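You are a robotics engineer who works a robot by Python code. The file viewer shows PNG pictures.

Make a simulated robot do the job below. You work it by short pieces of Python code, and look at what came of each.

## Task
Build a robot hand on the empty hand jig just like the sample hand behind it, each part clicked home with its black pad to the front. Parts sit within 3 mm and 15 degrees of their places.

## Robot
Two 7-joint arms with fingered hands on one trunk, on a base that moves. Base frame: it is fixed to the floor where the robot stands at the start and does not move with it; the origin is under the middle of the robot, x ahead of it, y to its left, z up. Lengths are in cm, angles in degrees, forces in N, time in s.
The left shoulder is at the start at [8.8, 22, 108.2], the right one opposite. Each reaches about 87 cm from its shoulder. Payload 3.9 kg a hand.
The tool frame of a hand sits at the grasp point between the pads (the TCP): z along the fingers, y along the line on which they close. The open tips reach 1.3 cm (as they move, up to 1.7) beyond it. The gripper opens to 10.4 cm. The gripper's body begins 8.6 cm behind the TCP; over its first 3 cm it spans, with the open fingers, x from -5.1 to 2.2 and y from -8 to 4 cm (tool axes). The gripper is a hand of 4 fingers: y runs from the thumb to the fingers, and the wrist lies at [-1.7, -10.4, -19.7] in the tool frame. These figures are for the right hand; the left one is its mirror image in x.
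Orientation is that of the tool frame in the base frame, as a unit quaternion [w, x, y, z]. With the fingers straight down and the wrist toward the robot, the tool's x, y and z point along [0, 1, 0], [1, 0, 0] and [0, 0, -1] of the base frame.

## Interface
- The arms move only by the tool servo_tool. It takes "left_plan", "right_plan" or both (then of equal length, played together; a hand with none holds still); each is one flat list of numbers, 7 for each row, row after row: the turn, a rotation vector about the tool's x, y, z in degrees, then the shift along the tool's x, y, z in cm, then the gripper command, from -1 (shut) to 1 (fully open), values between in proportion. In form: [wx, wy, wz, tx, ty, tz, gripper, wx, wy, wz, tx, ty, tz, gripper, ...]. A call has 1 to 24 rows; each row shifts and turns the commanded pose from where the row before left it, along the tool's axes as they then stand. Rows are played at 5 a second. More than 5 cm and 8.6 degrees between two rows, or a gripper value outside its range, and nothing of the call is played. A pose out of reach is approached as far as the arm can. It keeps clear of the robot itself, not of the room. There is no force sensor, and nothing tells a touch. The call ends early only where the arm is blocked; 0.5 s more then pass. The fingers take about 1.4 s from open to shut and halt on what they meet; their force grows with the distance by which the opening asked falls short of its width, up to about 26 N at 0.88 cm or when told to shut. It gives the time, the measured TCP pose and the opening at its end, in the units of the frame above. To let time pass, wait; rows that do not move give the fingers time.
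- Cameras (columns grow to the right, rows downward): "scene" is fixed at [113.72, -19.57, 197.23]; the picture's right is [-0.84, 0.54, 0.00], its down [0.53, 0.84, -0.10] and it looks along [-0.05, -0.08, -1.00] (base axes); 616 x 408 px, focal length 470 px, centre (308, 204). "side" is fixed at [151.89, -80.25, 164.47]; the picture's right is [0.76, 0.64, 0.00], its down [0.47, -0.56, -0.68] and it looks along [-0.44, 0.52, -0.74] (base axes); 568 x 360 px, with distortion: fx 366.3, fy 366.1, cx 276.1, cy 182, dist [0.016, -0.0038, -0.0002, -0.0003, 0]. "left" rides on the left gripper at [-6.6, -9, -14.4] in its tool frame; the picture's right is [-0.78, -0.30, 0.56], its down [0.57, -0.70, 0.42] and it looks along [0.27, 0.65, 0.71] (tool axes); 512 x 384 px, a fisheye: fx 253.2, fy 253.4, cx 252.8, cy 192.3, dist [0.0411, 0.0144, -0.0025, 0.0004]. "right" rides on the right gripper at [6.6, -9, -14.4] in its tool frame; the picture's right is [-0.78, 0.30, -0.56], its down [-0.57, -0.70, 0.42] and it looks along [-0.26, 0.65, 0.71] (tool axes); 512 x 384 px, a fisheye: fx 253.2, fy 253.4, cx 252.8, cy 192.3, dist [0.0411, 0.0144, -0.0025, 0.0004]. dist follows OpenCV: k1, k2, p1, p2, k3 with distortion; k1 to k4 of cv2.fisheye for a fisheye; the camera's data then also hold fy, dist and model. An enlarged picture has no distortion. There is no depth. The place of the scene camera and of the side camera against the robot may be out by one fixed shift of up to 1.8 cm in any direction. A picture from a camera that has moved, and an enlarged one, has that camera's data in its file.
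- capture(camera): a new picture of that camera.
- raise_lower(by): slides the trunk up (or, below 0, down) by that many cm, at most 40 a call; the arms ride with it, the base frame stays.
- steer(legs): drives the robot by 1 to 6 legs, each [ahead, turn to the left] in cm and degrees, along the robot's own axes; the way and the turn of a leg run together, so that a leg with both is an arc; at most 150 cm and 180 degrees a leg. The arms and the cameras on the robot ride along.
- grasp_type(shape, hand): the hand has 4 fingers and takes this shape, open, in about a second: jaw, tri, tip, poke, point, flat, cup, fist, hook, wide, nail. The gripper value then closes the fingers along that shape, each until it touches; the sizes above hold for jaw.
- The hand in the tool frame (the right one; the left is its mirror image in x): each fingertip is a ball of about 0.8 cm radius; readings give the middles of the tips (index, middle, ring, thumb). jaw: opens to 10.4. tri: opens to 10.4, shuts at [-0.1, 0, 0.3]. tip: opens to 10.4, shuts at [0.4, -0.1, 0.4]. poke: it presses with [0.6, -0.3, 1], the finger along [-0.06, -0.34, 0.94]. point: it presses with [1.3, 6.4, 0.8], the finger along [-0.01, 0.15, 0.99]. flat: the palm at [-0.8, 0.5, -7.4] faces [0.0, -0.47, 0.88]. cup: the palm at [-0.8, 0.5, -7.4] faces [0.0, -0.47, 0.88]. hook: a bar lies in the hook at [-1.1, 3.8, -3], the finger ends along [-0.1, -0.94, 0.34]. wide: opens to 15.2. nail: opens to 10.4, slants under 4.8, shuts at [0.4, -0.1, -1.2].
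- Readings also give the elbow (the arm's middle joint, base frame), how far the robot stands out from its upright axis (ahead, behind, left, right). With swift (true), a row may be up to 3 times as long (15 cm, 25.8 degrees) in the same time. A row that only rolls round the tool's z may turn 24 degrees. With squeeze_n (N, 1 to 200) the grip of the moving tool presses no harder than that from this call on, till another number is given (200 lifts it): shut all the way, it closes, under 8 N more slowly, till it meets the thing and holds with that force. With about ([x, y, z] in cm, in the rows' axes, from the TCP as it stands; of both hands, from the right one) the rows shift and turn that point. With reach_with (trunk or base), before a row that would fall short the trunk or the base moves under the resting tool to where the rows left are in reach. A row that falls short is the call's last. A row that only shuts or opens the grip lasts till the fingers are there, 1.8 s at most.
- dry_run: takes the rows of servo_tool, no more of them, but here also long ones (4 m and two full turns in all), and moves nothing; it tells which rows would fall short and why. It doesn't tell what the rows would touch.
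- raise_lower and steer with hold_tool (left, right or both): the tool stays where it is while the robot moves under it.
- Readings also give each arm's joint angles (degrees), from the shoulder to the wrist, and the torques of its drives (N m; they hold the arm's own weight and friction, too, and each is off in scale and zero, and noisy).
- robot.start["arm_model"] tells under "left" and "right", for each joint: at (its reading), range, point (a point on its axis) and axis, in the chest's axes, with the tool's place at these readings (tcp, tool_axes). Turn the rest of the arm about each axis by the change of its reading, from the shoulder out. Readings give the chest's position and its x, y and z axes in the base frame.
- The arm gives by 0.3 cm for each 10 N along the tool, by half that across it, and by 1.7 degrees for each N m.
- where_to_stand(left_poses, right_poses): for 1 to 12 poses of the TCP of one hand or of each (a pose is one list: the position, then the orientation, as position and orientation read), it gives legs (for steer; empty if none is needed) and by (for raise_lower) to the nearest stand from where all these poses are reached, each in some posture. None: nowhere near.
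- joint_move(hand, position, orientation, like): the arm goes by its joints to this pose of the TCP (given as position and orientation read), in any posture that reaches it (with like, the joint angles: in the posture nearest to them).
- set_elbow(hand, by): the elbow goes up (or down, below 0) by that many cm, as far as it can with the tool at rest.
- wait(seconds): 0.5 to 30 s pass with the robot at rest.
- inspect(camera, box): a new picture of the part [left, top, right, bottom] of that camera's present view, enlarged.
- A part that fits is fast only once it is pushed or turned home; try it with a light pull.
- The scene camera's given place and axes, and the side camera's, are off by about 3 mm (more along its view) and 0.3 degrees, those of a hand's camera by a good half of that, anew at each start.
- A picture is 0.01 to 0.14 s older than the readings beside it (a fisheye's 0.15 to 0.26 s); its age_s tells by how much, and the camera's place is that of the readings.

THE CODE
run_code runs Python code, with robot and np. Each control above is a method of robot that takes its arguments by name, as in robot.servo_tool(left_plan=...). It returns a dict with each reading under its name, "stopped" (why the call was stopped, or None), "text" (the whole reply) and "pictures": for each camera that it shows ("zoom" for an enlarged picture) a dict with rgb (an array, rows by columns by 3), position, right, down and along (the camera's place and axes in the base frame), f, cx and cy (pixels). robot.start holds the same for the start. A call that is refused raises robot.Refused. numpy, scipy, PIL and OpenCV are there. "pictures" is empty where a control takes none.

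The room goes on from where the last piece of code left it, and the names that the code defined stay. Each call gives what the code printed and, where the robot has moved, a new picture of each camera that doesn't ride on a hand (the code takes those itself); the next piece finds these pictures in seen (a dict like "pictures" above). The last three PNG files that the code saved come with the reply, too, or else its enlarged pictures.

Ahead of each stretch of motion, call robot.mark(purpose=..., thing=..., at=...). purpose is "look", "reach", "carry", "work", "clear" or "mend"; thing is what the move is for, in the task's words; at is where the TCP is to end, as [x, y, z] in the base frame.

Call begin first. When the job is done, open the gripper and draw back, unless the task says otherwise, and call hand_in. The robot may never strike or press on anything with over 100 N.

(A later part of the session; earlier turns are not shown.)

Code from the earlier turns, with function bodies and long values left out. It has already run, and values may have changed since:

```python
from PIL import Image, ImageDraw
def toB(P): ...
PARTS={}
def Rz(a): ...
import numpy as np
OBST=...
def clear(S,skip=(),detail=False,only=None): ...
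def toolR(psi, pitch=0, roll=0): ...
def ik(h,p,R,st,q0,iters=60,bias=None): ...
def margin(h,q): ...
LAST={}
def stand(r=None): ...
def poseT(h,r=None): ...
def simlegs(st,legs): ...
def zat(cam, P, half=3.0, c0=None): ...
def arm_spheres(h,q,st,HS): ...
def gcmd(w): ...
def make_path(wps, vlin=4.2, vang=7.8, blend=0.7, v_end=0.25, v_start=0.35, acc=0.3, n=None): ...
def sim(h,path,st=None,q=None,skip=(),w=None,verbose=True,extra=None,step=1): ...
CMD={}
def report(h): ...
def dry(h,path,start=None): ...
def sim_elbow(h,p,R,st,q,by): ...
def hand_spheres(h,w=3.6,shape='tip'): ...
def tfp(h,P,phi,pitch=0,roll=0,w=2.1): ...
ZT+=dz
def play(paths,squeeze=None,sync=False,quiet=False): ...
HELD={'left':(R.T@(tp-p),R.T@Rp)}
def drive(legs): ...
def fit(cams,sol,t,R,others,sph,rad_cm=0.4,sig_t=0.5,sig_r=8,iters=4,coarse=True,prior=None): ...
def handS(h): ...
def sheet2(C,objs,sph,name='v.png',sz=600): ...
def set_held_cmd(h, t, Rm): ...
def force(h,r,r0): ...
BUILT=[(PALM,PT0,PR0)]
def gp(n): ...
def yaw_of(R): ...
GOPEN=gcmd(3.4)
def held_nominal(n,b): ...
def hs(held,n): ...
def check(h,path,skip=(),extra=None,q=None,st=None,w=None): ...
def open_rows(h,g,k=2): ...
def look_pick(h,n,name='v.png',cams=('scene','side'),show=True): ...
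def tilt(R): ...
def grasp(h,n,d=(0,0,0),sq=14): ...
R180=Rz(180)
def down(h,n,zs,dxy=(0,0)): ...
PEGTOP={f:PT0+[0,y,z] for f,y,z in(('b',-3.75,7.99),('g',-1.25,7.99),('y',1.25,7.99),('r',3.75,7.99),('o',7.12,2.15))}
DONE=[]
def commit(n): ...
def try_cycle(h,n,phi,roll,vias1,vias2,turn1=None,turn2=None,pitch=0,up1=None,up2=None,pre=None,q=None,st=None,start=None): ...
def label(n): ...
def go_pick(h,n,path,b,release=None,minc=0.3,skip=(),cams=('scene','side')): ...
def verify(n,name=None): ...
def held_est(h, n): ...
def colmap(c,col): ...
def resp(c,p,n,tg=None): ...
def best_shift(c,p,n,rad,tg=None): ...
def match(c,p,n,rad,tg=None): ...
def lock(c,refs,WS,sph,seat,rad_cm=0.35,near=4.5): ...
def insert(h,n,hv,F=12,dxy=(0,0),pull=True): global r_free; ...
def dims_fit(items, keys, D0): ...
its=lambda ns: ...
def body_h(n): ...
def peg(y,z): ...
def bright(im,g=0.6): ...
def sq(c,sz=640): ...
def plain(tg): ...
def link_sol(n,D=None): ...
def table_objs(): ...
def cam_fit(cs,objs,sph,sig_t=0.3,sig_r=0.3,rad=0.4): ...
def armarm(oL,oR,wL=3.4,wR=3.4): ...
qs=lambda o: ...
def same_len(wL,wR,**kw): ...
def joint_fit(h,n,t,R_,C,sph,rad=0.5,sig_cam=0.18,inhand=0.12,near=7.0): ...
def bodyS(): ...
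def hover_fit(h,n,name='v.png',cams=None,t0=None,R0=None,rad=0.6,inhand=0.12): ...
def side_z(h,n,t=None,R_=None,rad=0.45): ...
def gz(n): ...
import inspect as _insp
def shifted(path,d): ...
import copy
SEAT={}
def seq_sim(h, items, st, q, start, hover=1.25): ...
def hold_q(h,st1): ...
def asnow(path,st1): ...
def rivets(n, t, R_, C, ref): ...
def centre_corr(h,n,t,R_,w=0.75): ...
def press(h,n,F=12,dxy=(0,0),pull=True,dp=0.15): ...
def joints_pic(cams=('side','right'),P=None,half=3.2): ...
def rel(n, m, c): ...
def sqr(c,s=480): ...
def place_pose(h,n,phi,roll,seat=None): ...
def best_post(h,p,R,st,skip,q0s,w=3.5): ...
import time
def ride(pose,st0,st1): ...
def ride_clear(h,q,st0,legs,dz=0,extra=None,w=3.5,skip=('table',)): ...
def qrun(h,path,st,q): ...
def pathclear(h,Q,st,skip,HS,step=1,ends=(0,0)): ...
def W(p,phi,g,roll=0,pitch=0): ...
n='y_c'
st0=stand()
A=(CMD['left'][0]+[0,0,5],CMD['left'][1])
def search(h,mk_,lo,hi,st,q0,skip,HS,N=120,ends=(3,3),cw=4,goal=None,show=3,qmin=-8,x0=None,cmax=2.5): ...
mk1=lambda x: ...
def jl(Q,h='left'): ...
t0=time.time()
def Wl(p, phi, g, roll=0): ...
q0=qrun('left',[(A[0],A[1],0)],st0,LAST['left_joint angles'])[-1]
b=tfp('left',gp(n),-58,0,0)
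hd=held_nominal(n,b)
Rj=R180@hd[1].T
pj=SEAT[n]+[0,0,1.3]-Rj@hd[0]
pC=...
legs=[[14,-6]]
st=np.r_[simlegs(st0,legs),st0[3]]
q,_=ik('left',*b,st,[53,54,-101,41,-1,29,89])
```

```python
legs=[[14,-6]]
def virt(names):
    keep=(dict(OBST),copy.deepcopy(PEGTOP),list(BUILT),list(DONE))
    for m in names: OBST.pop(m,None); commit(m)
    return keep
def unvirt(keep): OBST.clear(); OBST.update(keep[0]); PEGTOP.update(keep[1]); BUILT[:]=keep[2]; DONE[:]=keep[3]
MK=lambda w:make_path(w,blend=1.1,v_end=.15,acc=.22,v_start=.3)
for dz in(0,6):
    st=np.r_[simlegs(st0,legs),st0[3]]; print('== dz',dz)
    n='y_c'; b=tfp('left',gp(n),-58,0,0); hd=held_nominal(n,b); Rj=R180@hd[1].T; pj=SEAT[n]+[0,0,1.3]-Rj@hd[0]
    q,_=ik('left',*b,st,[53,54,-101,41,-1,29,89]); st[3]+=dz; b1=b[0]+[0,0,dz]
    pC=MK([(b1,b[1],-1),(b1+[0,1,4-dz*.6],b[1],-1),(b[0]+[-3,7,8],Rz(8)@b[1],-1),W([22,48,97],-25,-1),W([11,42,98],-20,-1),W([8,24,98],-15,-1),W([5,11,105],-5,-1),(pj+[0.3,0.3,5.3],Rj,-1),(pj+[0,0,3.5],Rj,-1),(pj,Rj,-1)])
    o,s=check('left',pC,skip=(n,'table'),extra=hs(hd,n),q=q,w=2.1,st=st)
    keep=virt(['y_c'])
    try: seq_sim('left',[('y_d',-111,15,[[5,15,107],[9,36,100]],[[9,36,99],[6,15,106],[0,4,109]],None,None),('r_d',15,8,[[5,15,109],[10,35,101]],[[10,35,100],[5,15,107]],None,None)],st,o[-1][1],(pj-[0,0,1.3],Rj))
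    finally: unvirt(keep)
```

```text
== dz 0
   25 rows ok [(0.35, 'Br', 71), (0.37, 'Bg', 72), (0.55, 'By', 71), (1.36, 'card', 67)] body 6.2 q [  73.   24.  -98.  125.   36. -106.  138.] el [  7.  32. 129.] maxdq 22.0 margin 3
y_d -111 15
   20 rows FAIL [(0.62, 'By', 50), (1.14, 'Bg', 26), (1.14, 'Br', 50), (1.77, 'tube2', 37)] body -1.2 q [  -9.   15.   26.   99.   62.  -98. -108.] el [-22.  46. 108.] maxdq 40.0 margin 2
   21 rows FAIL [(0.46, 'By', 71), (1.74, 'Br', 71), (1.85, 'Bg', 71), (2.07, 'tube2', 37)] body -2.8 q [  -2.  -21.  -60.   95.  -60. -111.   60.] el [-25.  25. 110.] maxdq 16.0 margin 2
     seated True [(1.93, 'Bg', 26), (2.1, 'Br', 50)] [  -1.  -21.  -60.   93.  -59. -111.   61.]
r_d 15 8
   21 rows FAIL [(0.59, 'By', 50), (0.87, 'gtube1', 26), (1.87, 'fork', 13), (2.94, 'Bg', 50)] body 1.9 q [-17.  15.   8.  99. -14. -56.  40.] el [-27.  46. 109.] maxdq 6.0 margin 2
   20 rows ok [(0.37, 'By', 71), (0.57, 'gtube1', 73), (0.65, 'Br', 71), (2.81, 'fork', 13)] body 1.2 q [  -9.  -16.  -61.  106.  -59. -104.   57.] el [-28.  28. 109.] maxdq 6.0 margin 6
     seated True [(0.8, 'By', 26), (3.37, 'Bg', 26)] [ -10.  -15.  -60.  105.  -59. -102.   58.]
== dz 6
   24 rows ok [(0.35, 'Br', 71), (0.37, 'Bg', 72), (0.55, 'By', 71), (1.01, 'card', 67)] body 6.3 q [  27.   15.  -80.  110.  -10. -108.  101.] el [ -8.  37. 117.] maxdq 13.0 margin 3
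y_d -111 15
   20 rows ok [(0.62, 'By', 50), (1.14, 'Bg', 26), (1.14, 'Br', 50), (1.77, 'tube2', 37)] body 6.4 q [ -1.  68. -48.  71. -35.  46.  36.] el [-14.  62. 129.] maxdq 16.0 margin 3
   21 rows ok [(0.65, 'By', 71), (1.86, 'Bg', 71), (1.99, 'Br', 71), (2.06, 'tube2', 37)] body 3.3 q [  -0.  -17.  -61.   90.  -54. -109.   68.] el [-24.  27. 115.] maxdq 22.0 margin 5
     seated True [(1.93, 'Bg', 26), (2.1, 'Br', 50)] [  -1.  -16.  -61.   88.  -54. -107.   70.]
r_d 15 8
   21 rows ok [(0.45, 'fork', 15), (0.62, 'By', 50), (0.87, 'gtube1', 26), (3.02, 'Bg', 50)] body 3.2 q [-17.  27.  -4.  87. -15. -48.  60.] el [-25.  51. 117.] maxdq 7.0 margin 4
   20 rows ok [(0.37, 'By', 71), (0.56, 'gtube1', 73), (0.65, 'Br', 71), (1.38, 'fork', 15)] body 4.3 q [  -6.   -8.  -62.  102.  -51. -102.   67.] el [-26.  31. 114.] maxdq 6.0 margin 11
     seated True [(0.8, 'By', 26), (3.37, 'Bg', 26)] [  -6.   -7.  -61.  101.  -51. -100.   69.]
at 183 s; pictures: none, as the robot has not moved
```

```python
n='y_c'; legs=[[17,-6]]; st0=stand(); st=np.r_[simlegs(st0,legs),st0[3]]; print(st.round(1))
for phi,roll in((-57,-4),(-58,-6)):
    b=tfp('left',gp(n),phi,0,roll); hd=held_nominal(n,b); Rj=R180@hd[1].T; pj=SEAT[n]+[0,0,1.3]-Rj@hd[0]
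    V1=(np.array([27,47,100.]),toolR(-14,0,roll)); V=ride(V1,st,st0); print(phi,roll,V[0].round(1))
    pA=make_path([(CMD['left'][0],CMD['left'][1],GOPEN),(A[0],A[1],GOPEN),W([1,14,108],8,GOPEN),W([5,40,103],0,GOPEN),(V[0],V[1],GOPEN)],blend=1.2,v_start=.3)
    oA,sA=check('left',pA,skip=('table',)); print('   ride',ride_clear('left',oA[-1][1],st0,legs),ride_clear('right',np.array(LAST['right_joint angles']),st0,legs,skip=()))
    pB=MK([(V1[0],V1[1],GOPEN),(b[0]+[-2.5,5,8],Rz(6)@b[1],GOPEN),(b[0]+[0,0.6,4],b[1],GOPEN),(b[0],b[1],GOPEN)])
    oB,sB=check('left',pB,skip=(n,'table'),q=oA[-1][1],st=st); print('   to link',min(v for o in oB for v,k,i in clear(arm_spheres('left',o[1],st,hand_spheres('left',3.45))[0],only=(n,),detail=True)))
    pC=make_path([(b[0],b[1],-1),(b[0]+[0,1.2,3.5],b[1],-1),(b[0]+[-2.5,5,8],Rz(6)@b[1],-1),(V1[0],V1[1],-1)],blend=1.1,v_start=.25)
    oC,sC=check('left',pC,skip=(n,'table'),q=oB[-1][1],st=st,extra=hs(hd,n),w=2.1)
    pD=MK([(V[0],V[1],-1),W([6,40,104],0,-1),W([2,14,108],3,-1),(pj+[0.2,0.3,5.6],Rj,-1),(pj+[0,0,3.8],Rj,-1),(pj,Rj,-1)])
    oD,sD=check('left',pD,skip=(n,'table'),q=oC[-1][1],st=st0,extra=hs(hd,n),w=2.1)
    print('   seated',sim('left',[(pj-[0,0,1.3],Rj,-1)],st=st0,q=oD[-1][1],skip=(n,'table'),w=2.1,verbose=False)[0][2])
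    print(dry('left',pA+asnow(pB+pC,st)+pD,CMD['left']))
```

```text
[-32.   16.9 -14.6 136.1]
-57 -4 [  6.9  56.4 100. ]
   19 rows ok [(0.58, 'Bb', 26), (1.74, 'Bg', 26), (3.41, 'fork', 50), (4.82, 'Br', 50)] body 18.9 q [  78.  101. -128.  105.   -5.   -4.  113.] el [-27.  68. 143.] maxdq 9.0 margin 7
   ride (7.12, 'card', 59) (8.4, 'table', 26)
   10 rows ok [(1.7, 'card', 67), (2.16, 'wall', 34), (4.07, 'g_b', 26), (5.16, 'scrap', 47)] body 25.0 q [  55.   56. -106.   45.    3.   30.   91.] el [  6.  50. 127.] maxdq 11.0 margin 23
   to link 0.12
   9 rows ok [(2.04, 'card', 67), (2.21, 'wall', 34), (4.52, 'g_b', 26), (5.43, 'card2', 15)] body 25.4 q [  78.  101. -129.  104.  -10.   -3.  117.] el [ -6.  62. 143.] maxdq 11.0 margin 18
   19 rows ok [(0.35, 'Br', 71), (0.37, 'Bg', 72), (0.55, 'By', 71), (2.12, 'palm', 71)] body 19.4 q [  98.   20. -111.  105.   51.  -71.  135.] el [ -8.  34. 141.] maxdq 13.0 margin 9
   seated [(0.65, 'Bg', 26), (0.71, 'Br', 50), (2.17, 'By', 26), (2.97, 'Bb', 26)]
True
-58 -6 [  6.9  56.4 100. ]
   19 rows ok [(0.58, 'Bb', 26), (1.74, 'Bg', 26), (3.41, 'fork', 50), (4.82, 'Br', 50)] body 18.9 q [  71.  102. -121.  104.   -7.   -1.  115.] el [-28.  68. 143.] maxdq 10.0 margin 7
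   ride (7.43, 'card', 59) (8.4, 'table', 26)
   10 rows ok [(1.9, 'wall', 34), (2.31, 'card', 67), (4.02, 'g_b', 26), (4.62, 'card2', 15)] body 24.6 q [  55.   54. -107.   40.    3.   35.   92.] el [  6.  49. 127.] maxdq 11.0 margin 30
   to link 0.11
   9 rows ok [(1.93, 'wall', 34), (2.65, 'card', 67), (4.51, 'g_b', 26), (4.59, 'card2', 15)] body 25.0 q [  70.  102. -120.  104.  -10.   -0.  118.] el [ -6.  62. 143.] maxdq 11.0 margin 27
   19 rows ok [(0.35, 'Br', 71), (0.37, 'Bg', 72), (0.55, 'By', 71), (2.11, 'palm', 71)] body 19.6 q [  99.   22. -112.  106.   49.  -68.  137.] el [ -8.  35. 141.] maxdq 13.0 margin 4
   seated [(0.62, 'Bg', 26), (0.68, 'Br', 50), (2.17, 'By', 26), (2.93, 'Bb', 26)]
True
at 183 s; pictures: scene, side
```

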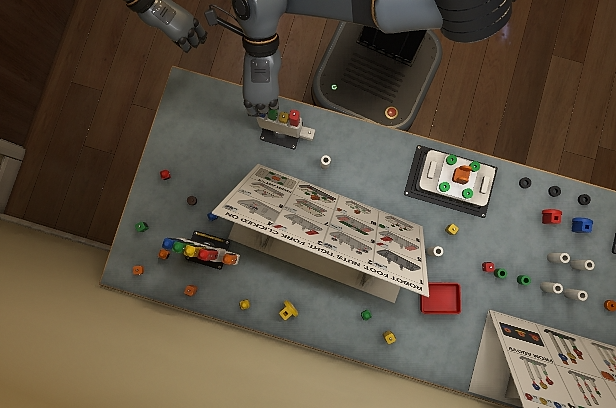

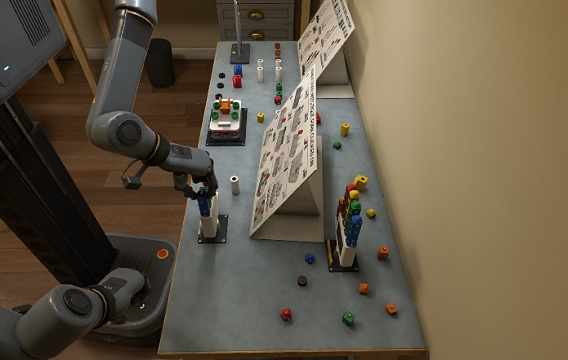

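```python
phi,roll=-57,-4; G4=gcmd(4.1)
b=tfp('left',gp(n),phi,0,roll)
V1=(np.array([27,47,100.]),toolR(-12,0,roll)); V=ride(V1,st,st0)
pA=make_path([(CMD['left'][0],CMD['left'][1],GOPEN),(A[0],A[1],GOPEN),W([1,14,108],8,GOPEN),W([5,40,103],0,G4),(V[0],V[1],G4)],blend=1.2,v_start=.3)
oA,sA=check('left',pA,skip=('table',))
if dry('left',pA,CMD['left']):
    robot.mark(purpose='clear',thing=label('b_b'),at=list(toB(A[0])))
    play({'left':open_rows('left',GOPEN)},quiet=True)
    robot.mark(purpose='reach',thing=label(n),at=list(toB(b[0])))
    play({'left':pA})
    print('   ride',ride_clear('left',np.array(LAST['left_joint angles']),stand(),legs))
    verify('b_b'); verify('b_c')
    drive(legs); report('left'); report('right')
    pB=MK([(CMD['left'][0],CMD['left'][1],G4),(b[0]+[-2.5,5,8],Rz(6)@b[1],G4),(b[0]+[0,0.2,4.2],b[1],G4),(b[0],b[1],G4)])
    oB,sB=check('left',pB,skip=(n,'table')); print('   to link',min(clear(arm_spheres('left',o[1],stand(),hand_spheres('left',4.05))[0],only=(n,)).min() for o in oB))
    p=PARTS[n]; C={cam:zat(cam,np.r_[p['xy'],87.3],5) for cam in('scene','side','left')}
    sheet2(C,[[(link_sol(n),np.r_[p['xy'],ZT],Rz(p['yaw']))]],handS('left'),'v.png',sz=500)
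```

```text
19 rows ok [(0.58, 'Bb', 26), (1.74, 'Bg', 26), (3.37, 'fork', 50), (4.82, 'Br', 50)] body 18.9 q [  80.  101. -131.  106.   -5.   -6.  114.] el [-27.  68. 143.] maxdq 9.0 margin 7
t=188.4 left p [ 6.97 56.41 99.78] err (array([ 0.09, -0.01, -0.22]), array([ 0.  , -0.  ,  0.16])) w 3.91 q [  69.  101. -118.  108.    7.   -8.  102.] el [-28.  68. 143.] st [-48.86  20.28  -8.58 136.15] [(7.79, 'foot', 50), (11.0, 'signals', 50), (11.34, 'fork', 50)]
   ride (7.13, 'card', 59)
verify b_b [0.07 0.07 0.09] [ -1.1  -0.4 178.7] [(('scene', 162, 0.71), 0.2), (('side', 166, 0.85), 0.16)]
verify b_c [ 0.06  0.08 -0.13] [ -0.7  -1.3 182.8] [(('scene', 65, 0.8), 0.22), (('side', 101, 0.93), 0.18)]
drive [-31.99  16.75 -14.54 136.21] None None
t=190.5 left p [27.09 46.93 99.81] err (array([0., 0., 0.]), array([0., 0., 0.])) w 3.91 q [  70.  101. -119.  108.    8.   -8.  101.] el [ -6.  62. 143.] st [-31.99  16.75 -14.54 136.21] [(7.08, 'card', 59), (9.78, 'card2', 37), (9.85, 'tube2', 50)]
t=190.5 right p [ -0.82 -31.79  94.82] err (array([0., 0., 0.]), array([0., 0., 0.])) w 3.46 q [  57.   90. -109.   86.  -19.   48.   54.] el [-27. -36. 138.] st [-31.99  16.75 -14.54 136.21] [(8.41, 'table', 26), (17.91, 'r_a', 37), (21.98, 'palm', 20)]
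   10 rows ok [(1.44, 'card', 67), (2.16, 'wall', 34), (4.09, 'g_b', 26), (5.02, 'scrap', 47)] body 25.2 q [  59.   55. -116.   47.   16.   29.   84.] el [  6.  49. 129.] maxdq 11.0 margin 28
   to link 0.5624353836516696
at 190 s; pictures: scene, side, v.png
```

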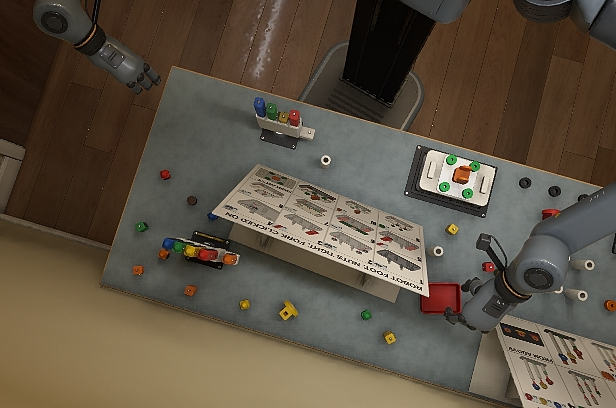

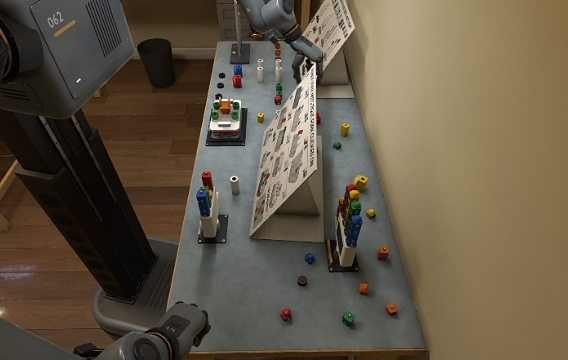

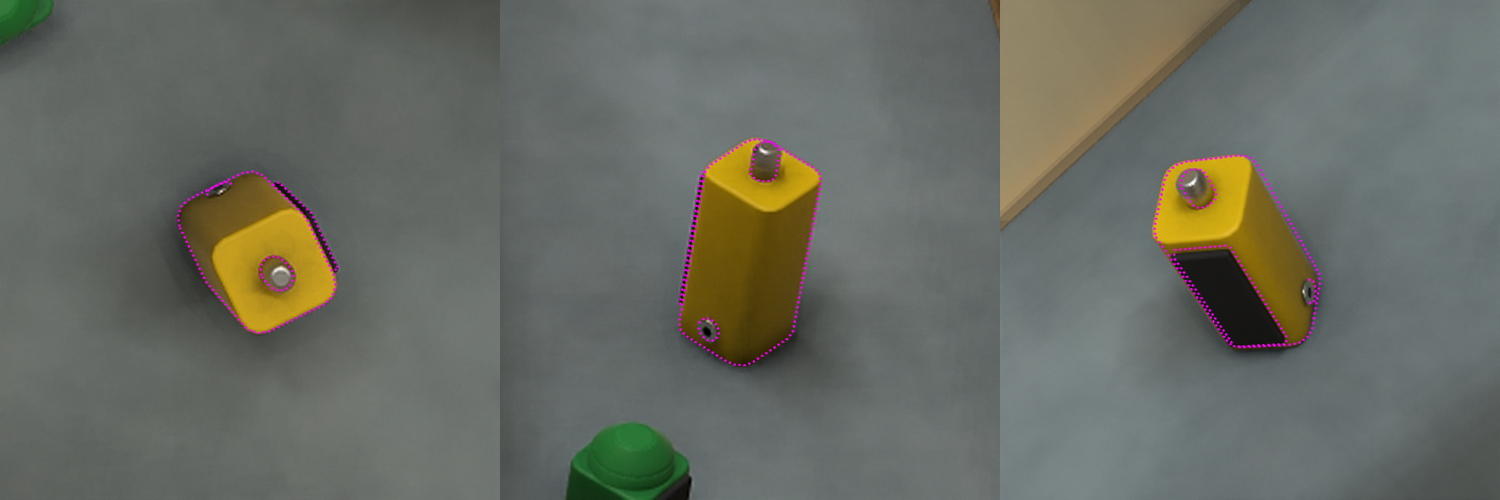

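```python
res_=go_pick('left',n,pB,b)
m='g_b'; p=PARTS[m]; C={cam:zat(cam,np.r_[p['xy'],86.3],3) for cam in('scene','side','left')}
sheet2(C,[[(link_sol(m),np.r_[p['xy'],ZT],Rz(p['yaw']))]],handS('left'),'w.png',sz=400)
```

```text
10 rows ok [(1.44, 'card', 67), (2.16, 'wall', 34), (4.09, 'g_b', 26), (5.02, 'scrap', 47)] body 25.2 q [  59.   55. -116.   47.   16.   29.   84.] el [  6.  49. 129.] maxdq 11.0 margin 28
t=192.8 left p [39.84 37.64 88.47] err (array([ 0.  , -0.14, -0.19]), array([-0.01, -0.02,  0.01])) w 3.91 q [  59.   55. -117.   47.   17.   29.   84.] el [  6.  49. 129.] st [-32.01  16.74 -14.54 136.21] [(0.59, 'y_c', 50), (2.13, 'wall', 34), (2.22, 'table', 50)]
hand cam: link off map [0.02 0.11] yaw 133.4/131.6 [(('left', 233, 0.76), 0.08)] tips in link frame [[-2.96, 0.67, 2.88], [2.67, -0.06, 2.88]]
at 193 s; pictures: scene, side, v.png, w.png
```

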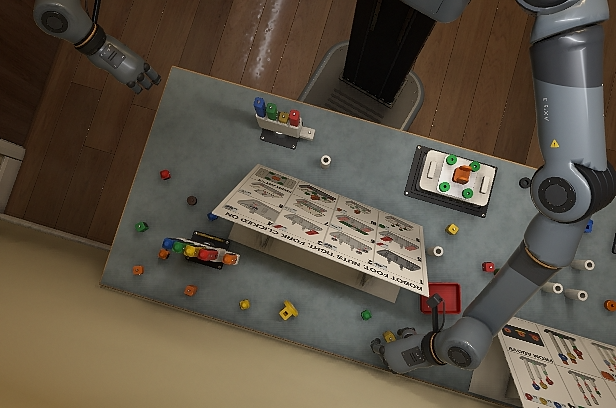

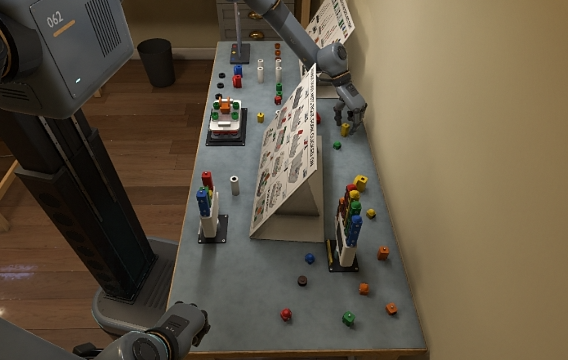

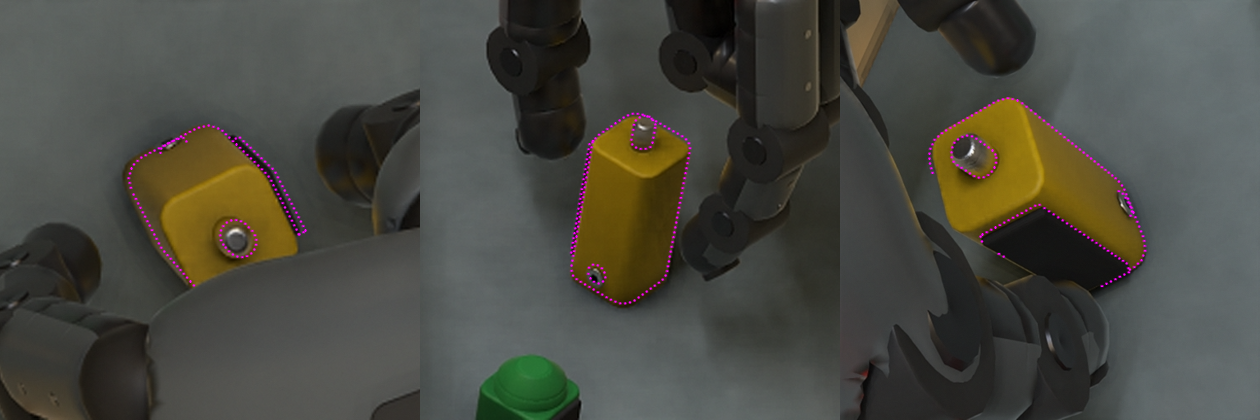

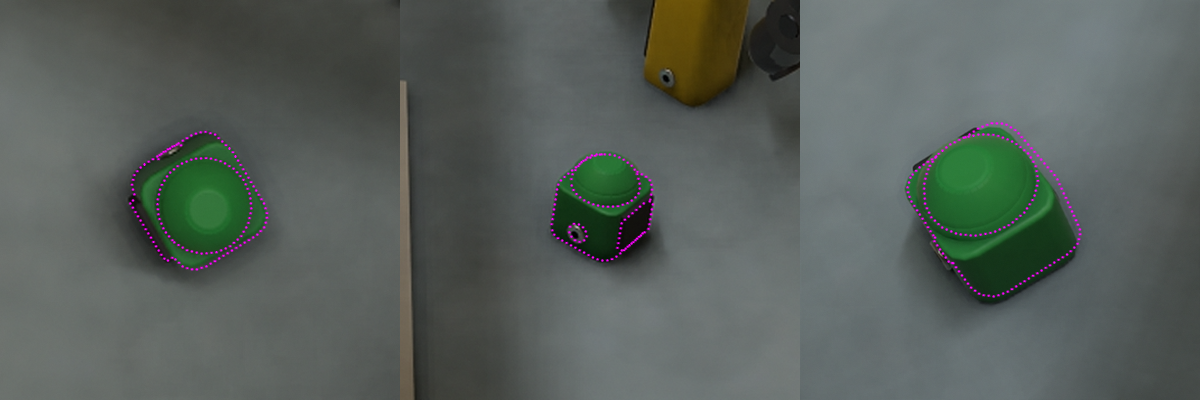

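```python
d=centre_corr('left',n,*res_); print(d)
grasp('left',n,d,14); HELD['left']=held_est('left',n); b=CMD['left']; hd=HELD['left']
pC=make_path([(b[0],b[1],-1),(b[0]+[0,1.2,3.5],b[1],-1),(b[0]+[-2.5,5,8],Rz(6)@b[1],-1),(V1[0],V1[1],-1)],blend=1.1,v_start=.25)
oC,sC=check('left',pC,skip=(n,'table'),extra=hs(hd,n),w=2.1)
if sC[1][0][0]>0.8 and dry('left',pC,CMD['left']):
    robot.mark(purpose='carry',thing=label(n),at=list(toB(SEAT[n]+[0,0,4.5])))
    r=play({'left':pC}); print('tips',r['left_fingertips'][0],r['left_fingertips'][3])
    legs2=[[-17,6]]; print('ride',ride_clear('left',np.array(LAST['left_joint angles']),stand(),legs2,extra=hs(hd,n)))
    drive(legs2); report('left'); report('right')
    pt,Rt=poseT('left'); t=pt+Rt@hd[0]; R_=Rt@hd[1]; c=zat('left',t+[0,0,2],4.5)
    t2,R2,info=fit([c],link_sol(n),t,R_,[],handS('left'),rad_cm=0.4); print((t2-t).round(2),tilt(R_),tilt(R2),info)
    sheet2({'l':c},[[(link_sol(n),t2,R2)]],handS('left'),'v.png',sz=500)
```

```text
[0.   0.19 0.07]
closed w 1.93 tips [[-0.76, 1.23, 0.29], [0.2, -1.92, 0.16]] link [39.61 37.72 85.21] [ -1.2   1.6 121.8] [(('left', 198, 0.73), 0.09)] tips in link frame [[-1.43, 0.18, 3.21], [1.86, 0.0, 3.34]]
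   9 rows ok [(2.19, 'card', 67), (2.19, 'wall', 34), (4.71, 'g_b', 26), (5.64, 'scrap', 47)] body 25.6 q [  69.  102. -118.  109.    8.   -8.  100.] el [ -7.  62. 143.] maxdq 11.0 margin 28
t=196.9 left p [ 27.09  46.86 100.09] err (array([ 0.09, -0.14,  0.09]), array([-0.11,  0.01,  0.1 ])) w 2.0 q [  70.  102. -120.  109.    8.   -8.  100.] el [ -6.  62. 143.] st [-32.08  16.85 -14.55 136.1 ] [(7.16, 'card', 59), (9.76, 'card2', 37), (10.5, 'tube2', 50)]
tips [-0.86, 1.24, 0.25] [0.02, -1.91, 0.17]
ride (5.99, 'foot', 71)
drive [-48.59  20.27  -8.7  136.07] None None
t=198.9 left p [  7.11  56.27 100.06] err (array([0., 0., 0.]), array([0., 0., 0.])) w 2.0 q [  71.  102. -120.  109.    9.   -8.  100.] el [-28.  68. 143.] st [-48.59  20.27  -8.7  136.07] [(7.8, 'foot', 50), (11.21, 'signals', 50), (11.37, 'fork', 49)]
t=198.9 right p [-12.72 -24.86  94.88] err (array([0., 0., 0.]), array([0., 0., 0.])) w 3.46 q [  57.   90. -109.   86.  -19.   48.   54.] el [-39. -31. 138.] st [-48.59  20.27  -8.7  136.07] [(9.23, 'table', 26), (18.48, 'Bb', 27), (18.54, 'palm', 20)]
[ 0.03 -0.27  0.07] [  0.4  -0.4 160.9] [ -0.5  -0.2 164. ] [(('left', 174, 0.8), 0.1)]
at 199 s; pictures: scene, side, v.png
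```

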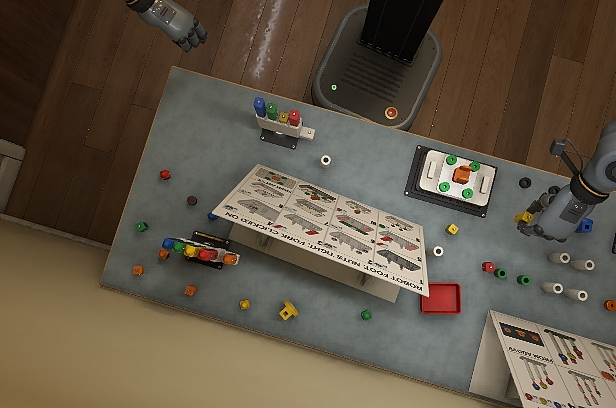

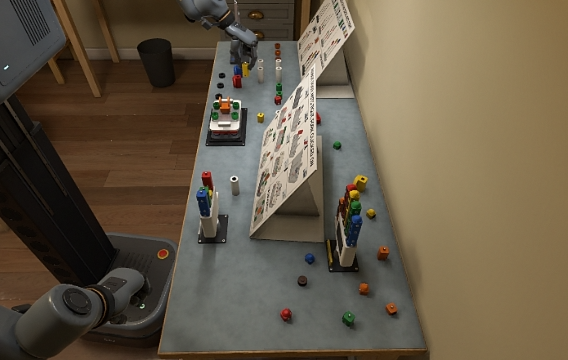

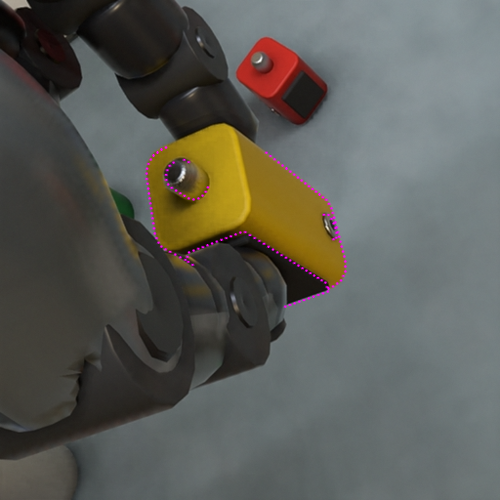

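```python
HELD['left']=(Rt.T@(t+0.7*(t2-t)-pt),Rt.T@R2); hd=HELD['left']; Rj=R180@hd[1].T; pj=SEAT[n]+[0,0,4.5]-Rj@hd[0]
pD=MK([(CMD['left'][0],CMD['left'][1],-1),W([6,40,105],0,-1),W([2,14,109],3,-1),(pj+[0.2,1.0,2.2],Rj,-1),(pj,Rj,-1)])
oD,sD=check('left',pD,skip=(n,'table'),extra=hs(hd,n),w=2.1)
if sD[1][0][0]>0.45 and dry('left',pD+[(pj-[0,0,5.3],Rj,-1)],CMD['left']):
    play({'left':pD}); hv=hover_fit('left',n)
```

```text
18 rows ok [(1.0, 'Bg', 71), (1.14, 'Br', 71), (2.87, 'Bb', 71), (3.75, 'By', 71)] body 19.3 q [  92.   23. -101.  106.   53.  -81.  132.] el [ -8.  36. 139.] maxdq 8.0 margin 10
t=203.1 left p [ -0.03   1.58 106.39] err (array([ 0.09, -0.24,  0.1 ]), array([-0.24,  0.09,  0.11])) w 1.87 q [  92.   23. -100.  106.   52.  -81.  132.] el [ -8.  36. 138.] st [-48.69  20.23  -8.68 135.83] [(3.05, 'Bg', 26), (3.34, 'Br', 50), (3.58, 'Bb', 26)]
link - seat [ 0.06 -0.18  4.74] by cmd [0.  0.  4.5] cam shift {'left': array([-0.02,  0.03,  0.2 ]), 'right': array([ 0.03,  0.25, -0.03])} tilt x,y / yaw [ -1.    0.6 179.2] 
   [('si-l', 143, 0.98, 0.12), ('le-l', 109, 0.98, 0.15), ('le-r', 479, 0.94, 0.23), ('ri-l', 181, 0.98, 0.11), ('ri-r', 483, 0.94, 0.15)] tips in link [[-1.43, 0.18, 3.21], [1.62, 0.01, 3.44]]
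at 203 s; pictures: scene, side, v.png
```

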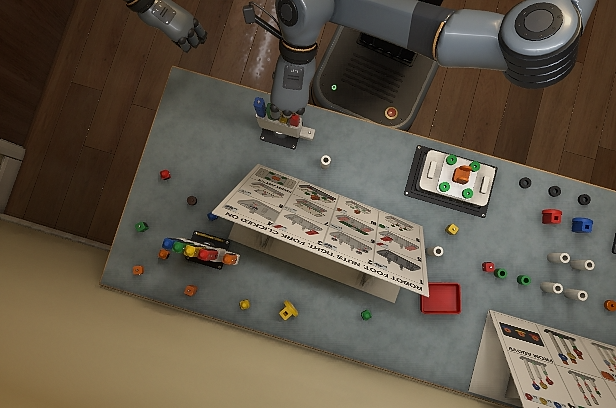

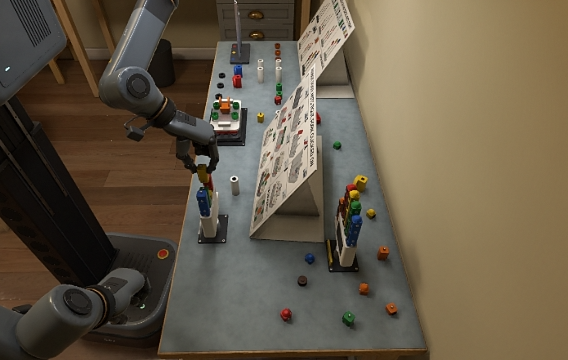

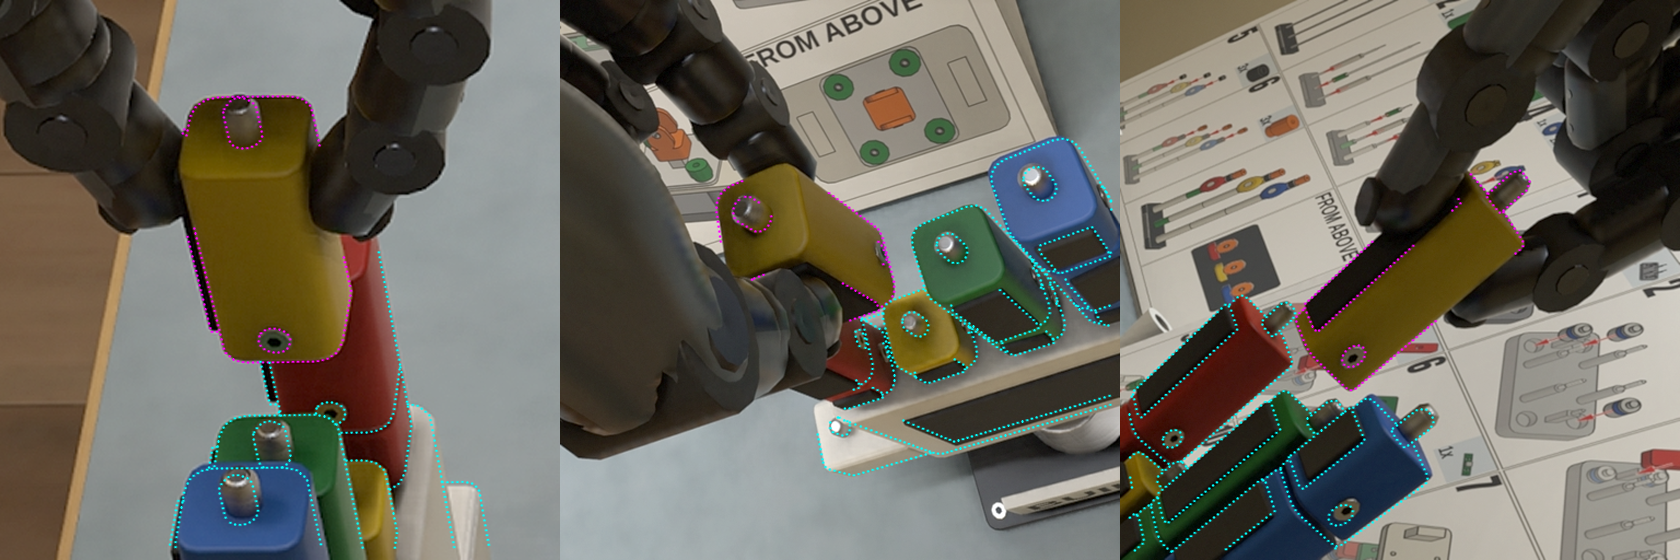

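```python
set_held_cmd('left',*hv); r0=LAST
r=down('left',n,[4.4,3.7,2.8,2.0,1.55,1.4]); print(force('left',r,r0)); hv=hover_fit('left',n,t0=SEAT[n]+[0,0,1.4],R0=R180,rad=0.4)
```

```text
[-0.1 -1.  -0.9]
link - seat [-0.07 -0.09  1.55] by cmd [0.  0.  1.4] cam shift {'left': array([-0.09,  0.06, -0.02]), 'right': array([ 0.03,  0.26, -0.06])} tilt x,y / yaw [ -0.1  -0.3 179.9] 
   [('si-l', 91, 0.98, 0.18), ('le-l', 102, 0.93, 0.21), ('le-r', 471, 0.85, 0.26), ('ri-l', 131, 0.99, 0.09), ('ri-r', 782, 0.95, 0.19)] tips in link [[-1.34, 0.05, 2.92], [1.71, -0.11, 3.16]]
at 205 s; pictures: scene, side, v.png
```

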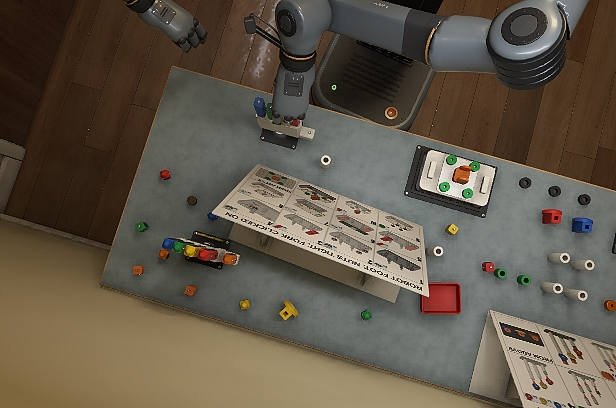

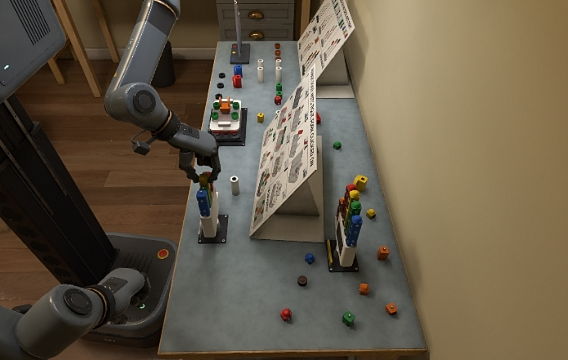

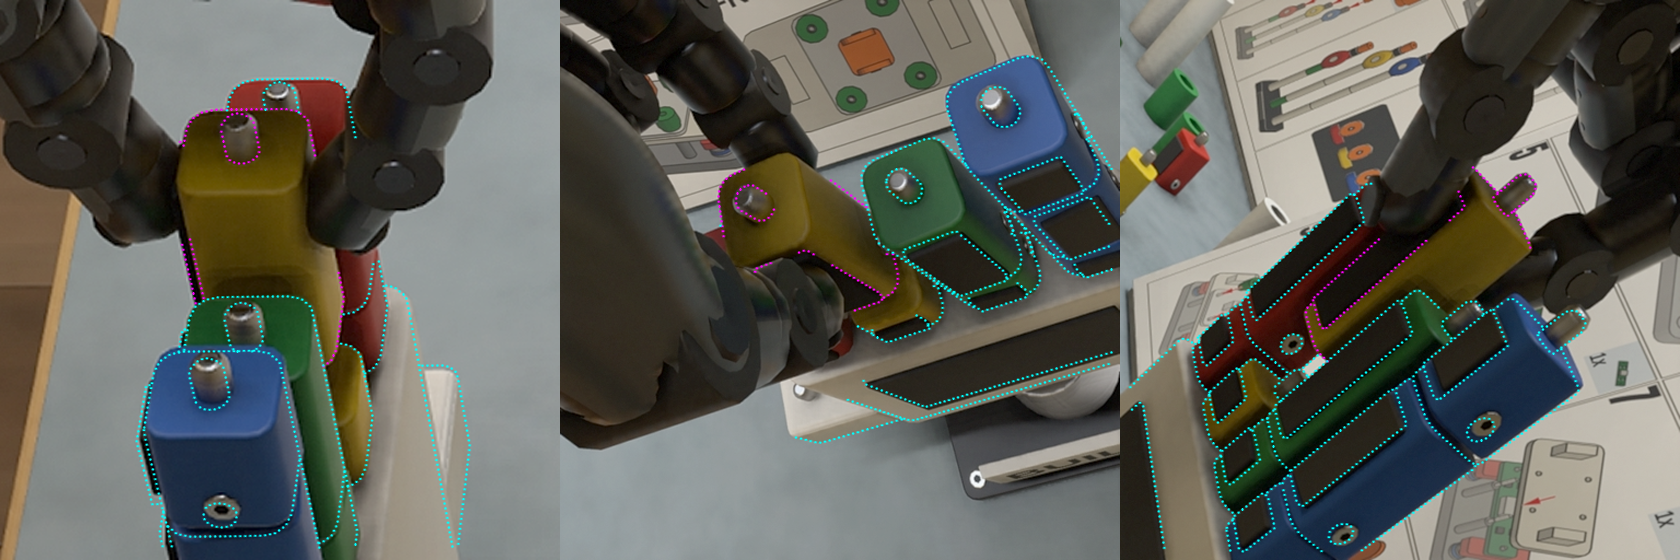

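```python
P=SEAT['b_b']+[0,0,-1.2]; Cc={k:zat(k,P,3.4) for k in('side','right','left')}
Image.fromarray(np.hstack([sqr(c,620) for c in Cc.values()])).save('w.png')
print(rel('b_b','b_c',zat('side',P,4.2)))
```

```text
[[0.08, 0.0, 0.16], [0.02, -0.0, 0.04]]
at 205 s; pictures: w.png
```

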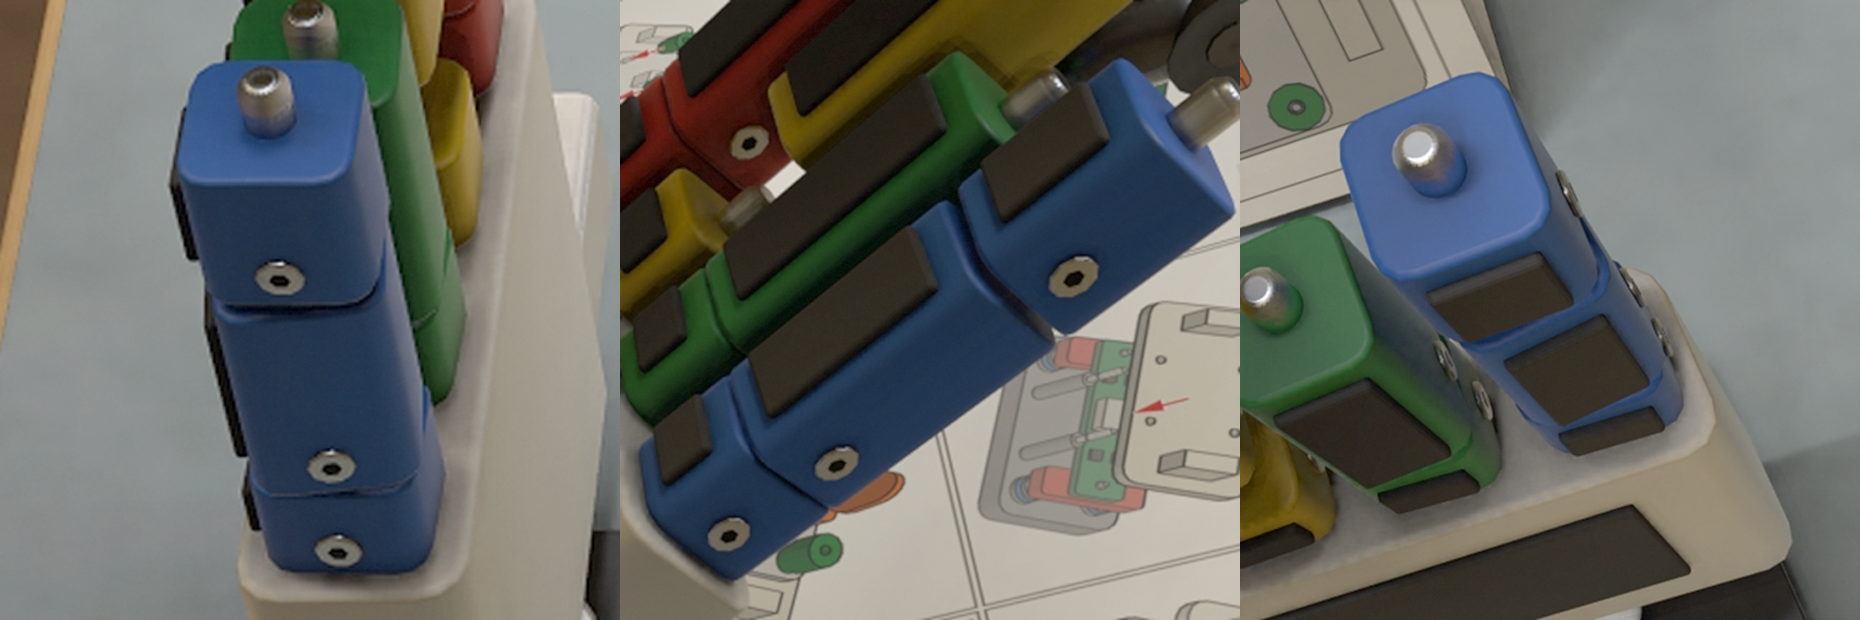

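```python
ok=insert('left',n,(hv[0]+[0,0.02,-0.05],hv[1]))
```

```text
on peg: force [-0.6  0.8  0.5] lag [ 0.05 -0.18  0.11]
pressed: force [  0.7   1.1 -12.7] lag [ 0.09 -0.18  0.62] tips [-0.79, 1.19, 0.3] [-0.06, -1.78, 0.1]
   side: link - seat [ 0.1  -0.    0.06] [ -0.6   0.  182.1] [(('side', 76, 0.78), 0.19)]
pulled at 0.15: force [-1.4  3.3  2.5] lag [ 0.01 -0.25  0.08] link moved [0.   0.   0.04] [ -0.6   0.  182.7]
CLICKED
at 208 s; pictures: scene, side, w.png
```

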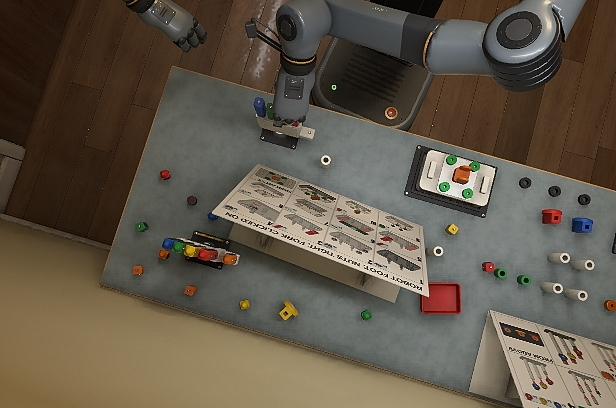

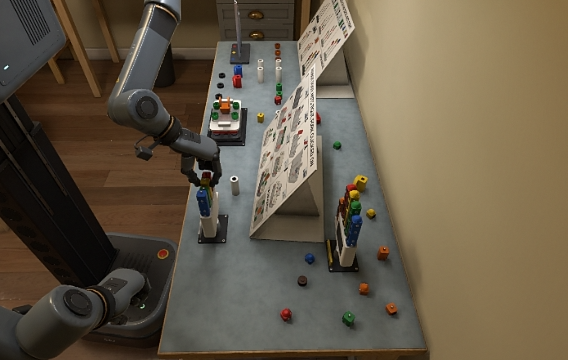

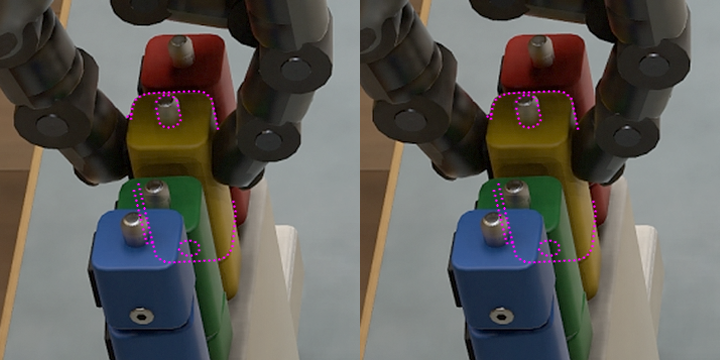

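```python
def gapview(P,half=2.6,cams=('side','right','left'),name='w.png',s=620):
    Cc={k:zat(k,P,half) for k in cams}; Image.fromarray(np.hstack([sqr(c,s) for c in Cc.values()])).save(name); return Cc
Cc=gapview(SEAT['y_c']+[-1,0,0.2],2.6,('right','left'),s=800)
```

```text
at 208 s; pictures: w.png
```

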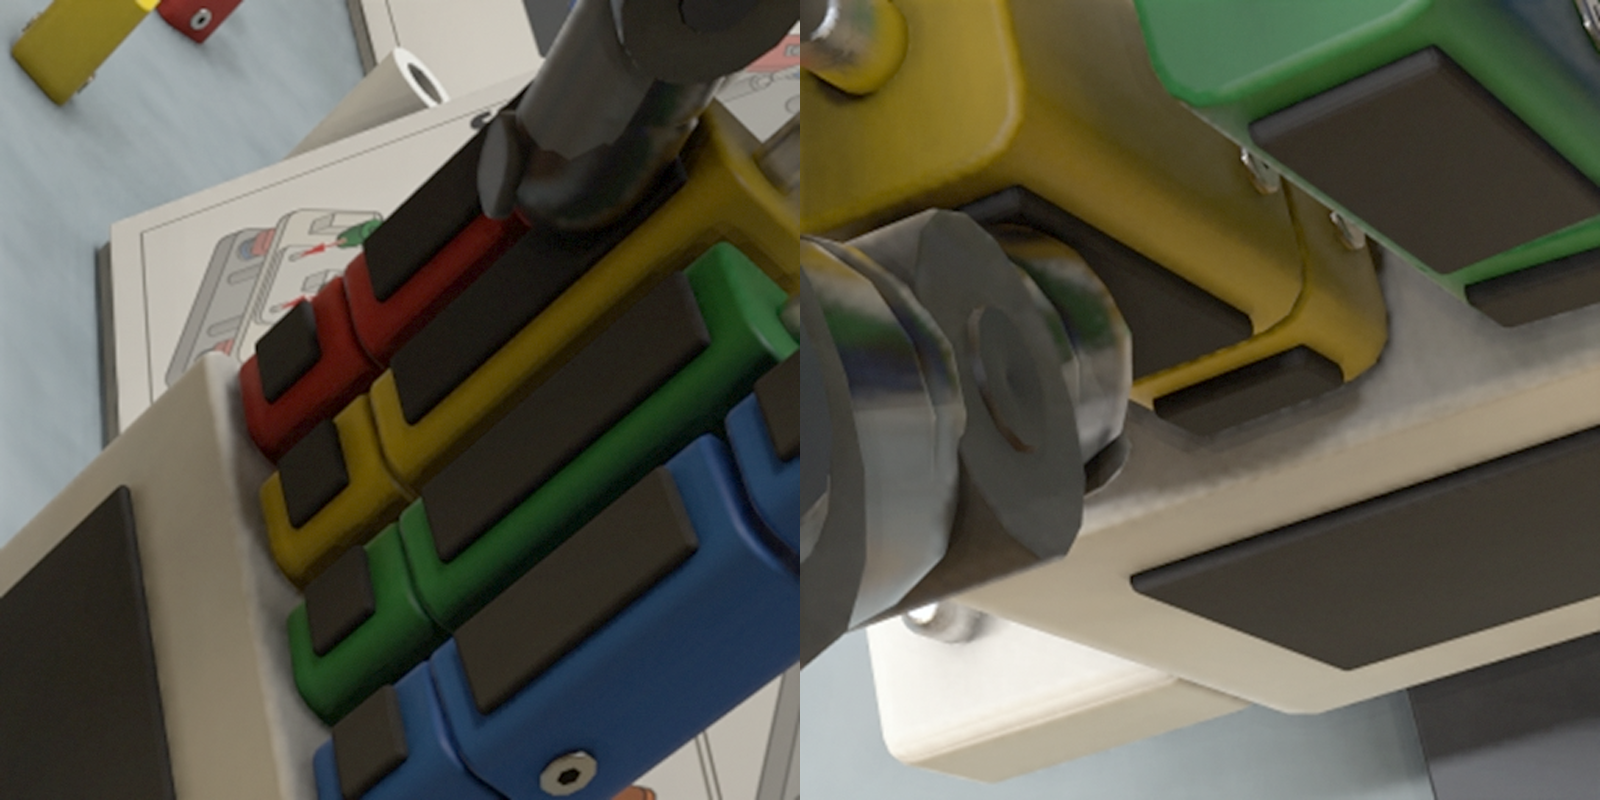

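```python
commit('y_c')
def release(h,n,dz=-0.3,dxy=(0,0),g=None):
    p,R=CMD[h]; g=GOPEN if g is None else g; p=p+[dxy[0],dxy[1],dz]
    robot.mark(purpose='clear',thing=label(n),at=list(toB(p+[0,0,4])))
    play({h:[(p,R,-1),(p,R,g)]},quiet=True)
def go_pick(h,n,path,b,rel_=None,minc=0.3,skip=(),cams=('scene','side'),dz=-0.3,dxy=(0,0)):
    o,s=check(h,path,skip=(n,'table')+skip)
    if not(s[0]=='ok' and s[1][0][0]>minc and dry(h,path,CMD[h])): print('NOT MOVED'); return None
    if rel_: release(h,rel_,dz,dxy)
    robot.mark(purpose='reach',thing=label(n),at=list(toB(b[0])))
    play({h:path}); return look_pick(h,n,cams=cams)
n='r_d'; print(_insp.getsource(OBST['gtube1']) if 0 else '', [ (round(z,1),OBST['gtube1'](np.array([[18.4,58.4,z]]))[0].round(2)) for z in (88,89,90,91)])
for phi,roll in((19,10),(14,10),(10,10),(14,18),(14,0)):
    path,b=try_cycle('left',n,phi,roll,[[3,18,109],[10,40,103]],[[10,40,103],[2,15,108]],up1=[0,0,5],up2=[0,-1,7])
p=PARTS[n]; C={cam:zat(cam,np.r_[p['xy']+[0,1],87],4) for cam in('scene','side')}
sheet2(C,[[(link_sol(n),np.r_[p['xy'],ZT],Rz(p['yaw']))]],handS('left'),'v.png',sz=500)
```

```text
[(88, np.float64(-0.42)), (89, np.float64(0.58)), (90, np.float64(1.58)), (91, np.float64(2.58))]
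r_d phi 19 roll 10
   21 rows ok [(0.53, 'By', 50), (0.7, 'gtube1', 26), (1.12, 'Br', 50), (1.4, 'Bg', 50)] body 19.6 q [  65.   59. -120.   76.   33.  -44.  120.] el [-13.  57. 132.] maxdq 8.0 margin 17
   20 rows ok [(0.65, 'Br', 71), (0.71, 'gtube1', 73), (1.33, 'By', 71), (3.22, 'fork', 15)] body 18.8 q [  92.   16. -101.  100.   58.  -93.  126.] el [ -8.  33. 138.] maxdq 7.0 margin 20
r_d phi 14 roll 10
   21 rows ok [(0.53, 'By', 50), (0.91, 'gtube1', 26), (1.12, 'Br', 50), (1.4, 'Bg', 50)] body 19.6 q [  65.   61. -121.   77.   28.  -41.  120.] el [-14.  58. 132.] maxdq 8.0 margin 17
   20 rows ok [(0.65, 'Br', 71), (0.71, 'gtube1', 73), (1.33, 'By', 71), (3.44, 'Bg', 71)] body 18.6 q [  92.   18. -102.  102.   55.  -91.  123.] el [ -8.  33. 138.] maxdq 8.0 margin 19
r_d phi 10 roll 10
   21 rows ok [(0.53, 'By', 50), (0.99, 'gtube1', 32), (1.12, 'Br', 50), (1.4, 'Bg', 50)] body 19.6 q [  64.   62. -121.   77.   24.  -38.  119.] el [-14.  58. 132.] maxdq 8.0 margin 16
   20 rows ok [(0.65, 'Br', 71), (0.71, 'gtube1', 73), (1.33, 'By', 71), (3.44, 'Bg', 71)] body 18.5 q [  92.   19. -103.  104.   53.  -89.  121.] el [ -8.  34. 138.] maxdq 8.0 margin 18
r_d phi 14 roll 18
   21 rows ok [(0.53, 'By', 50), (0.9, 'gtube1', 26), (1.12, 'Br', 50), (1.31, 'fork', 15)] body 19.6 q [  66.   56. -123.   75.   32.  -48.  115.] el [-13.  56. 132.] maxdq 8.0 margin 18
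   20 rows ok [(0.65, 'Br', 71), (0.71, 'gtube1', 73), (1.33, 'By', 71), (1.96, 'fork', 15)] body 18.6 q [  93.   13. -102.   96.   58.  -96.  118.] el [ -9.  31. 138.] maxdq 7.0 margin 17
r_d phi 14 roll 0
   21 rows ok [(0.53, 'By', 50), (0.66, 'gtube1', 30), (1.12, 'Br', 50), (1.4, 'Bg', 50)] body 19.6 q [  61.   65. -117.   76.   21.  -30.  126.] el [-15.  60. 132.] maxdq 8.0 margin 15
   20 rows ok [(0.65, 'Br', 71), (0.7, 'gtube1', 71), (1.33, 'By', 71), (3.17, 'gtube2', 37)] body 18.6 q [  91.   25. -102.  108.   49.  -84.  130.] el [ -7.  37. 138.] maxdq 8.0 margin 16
at 208 s; pictures: v.png
```

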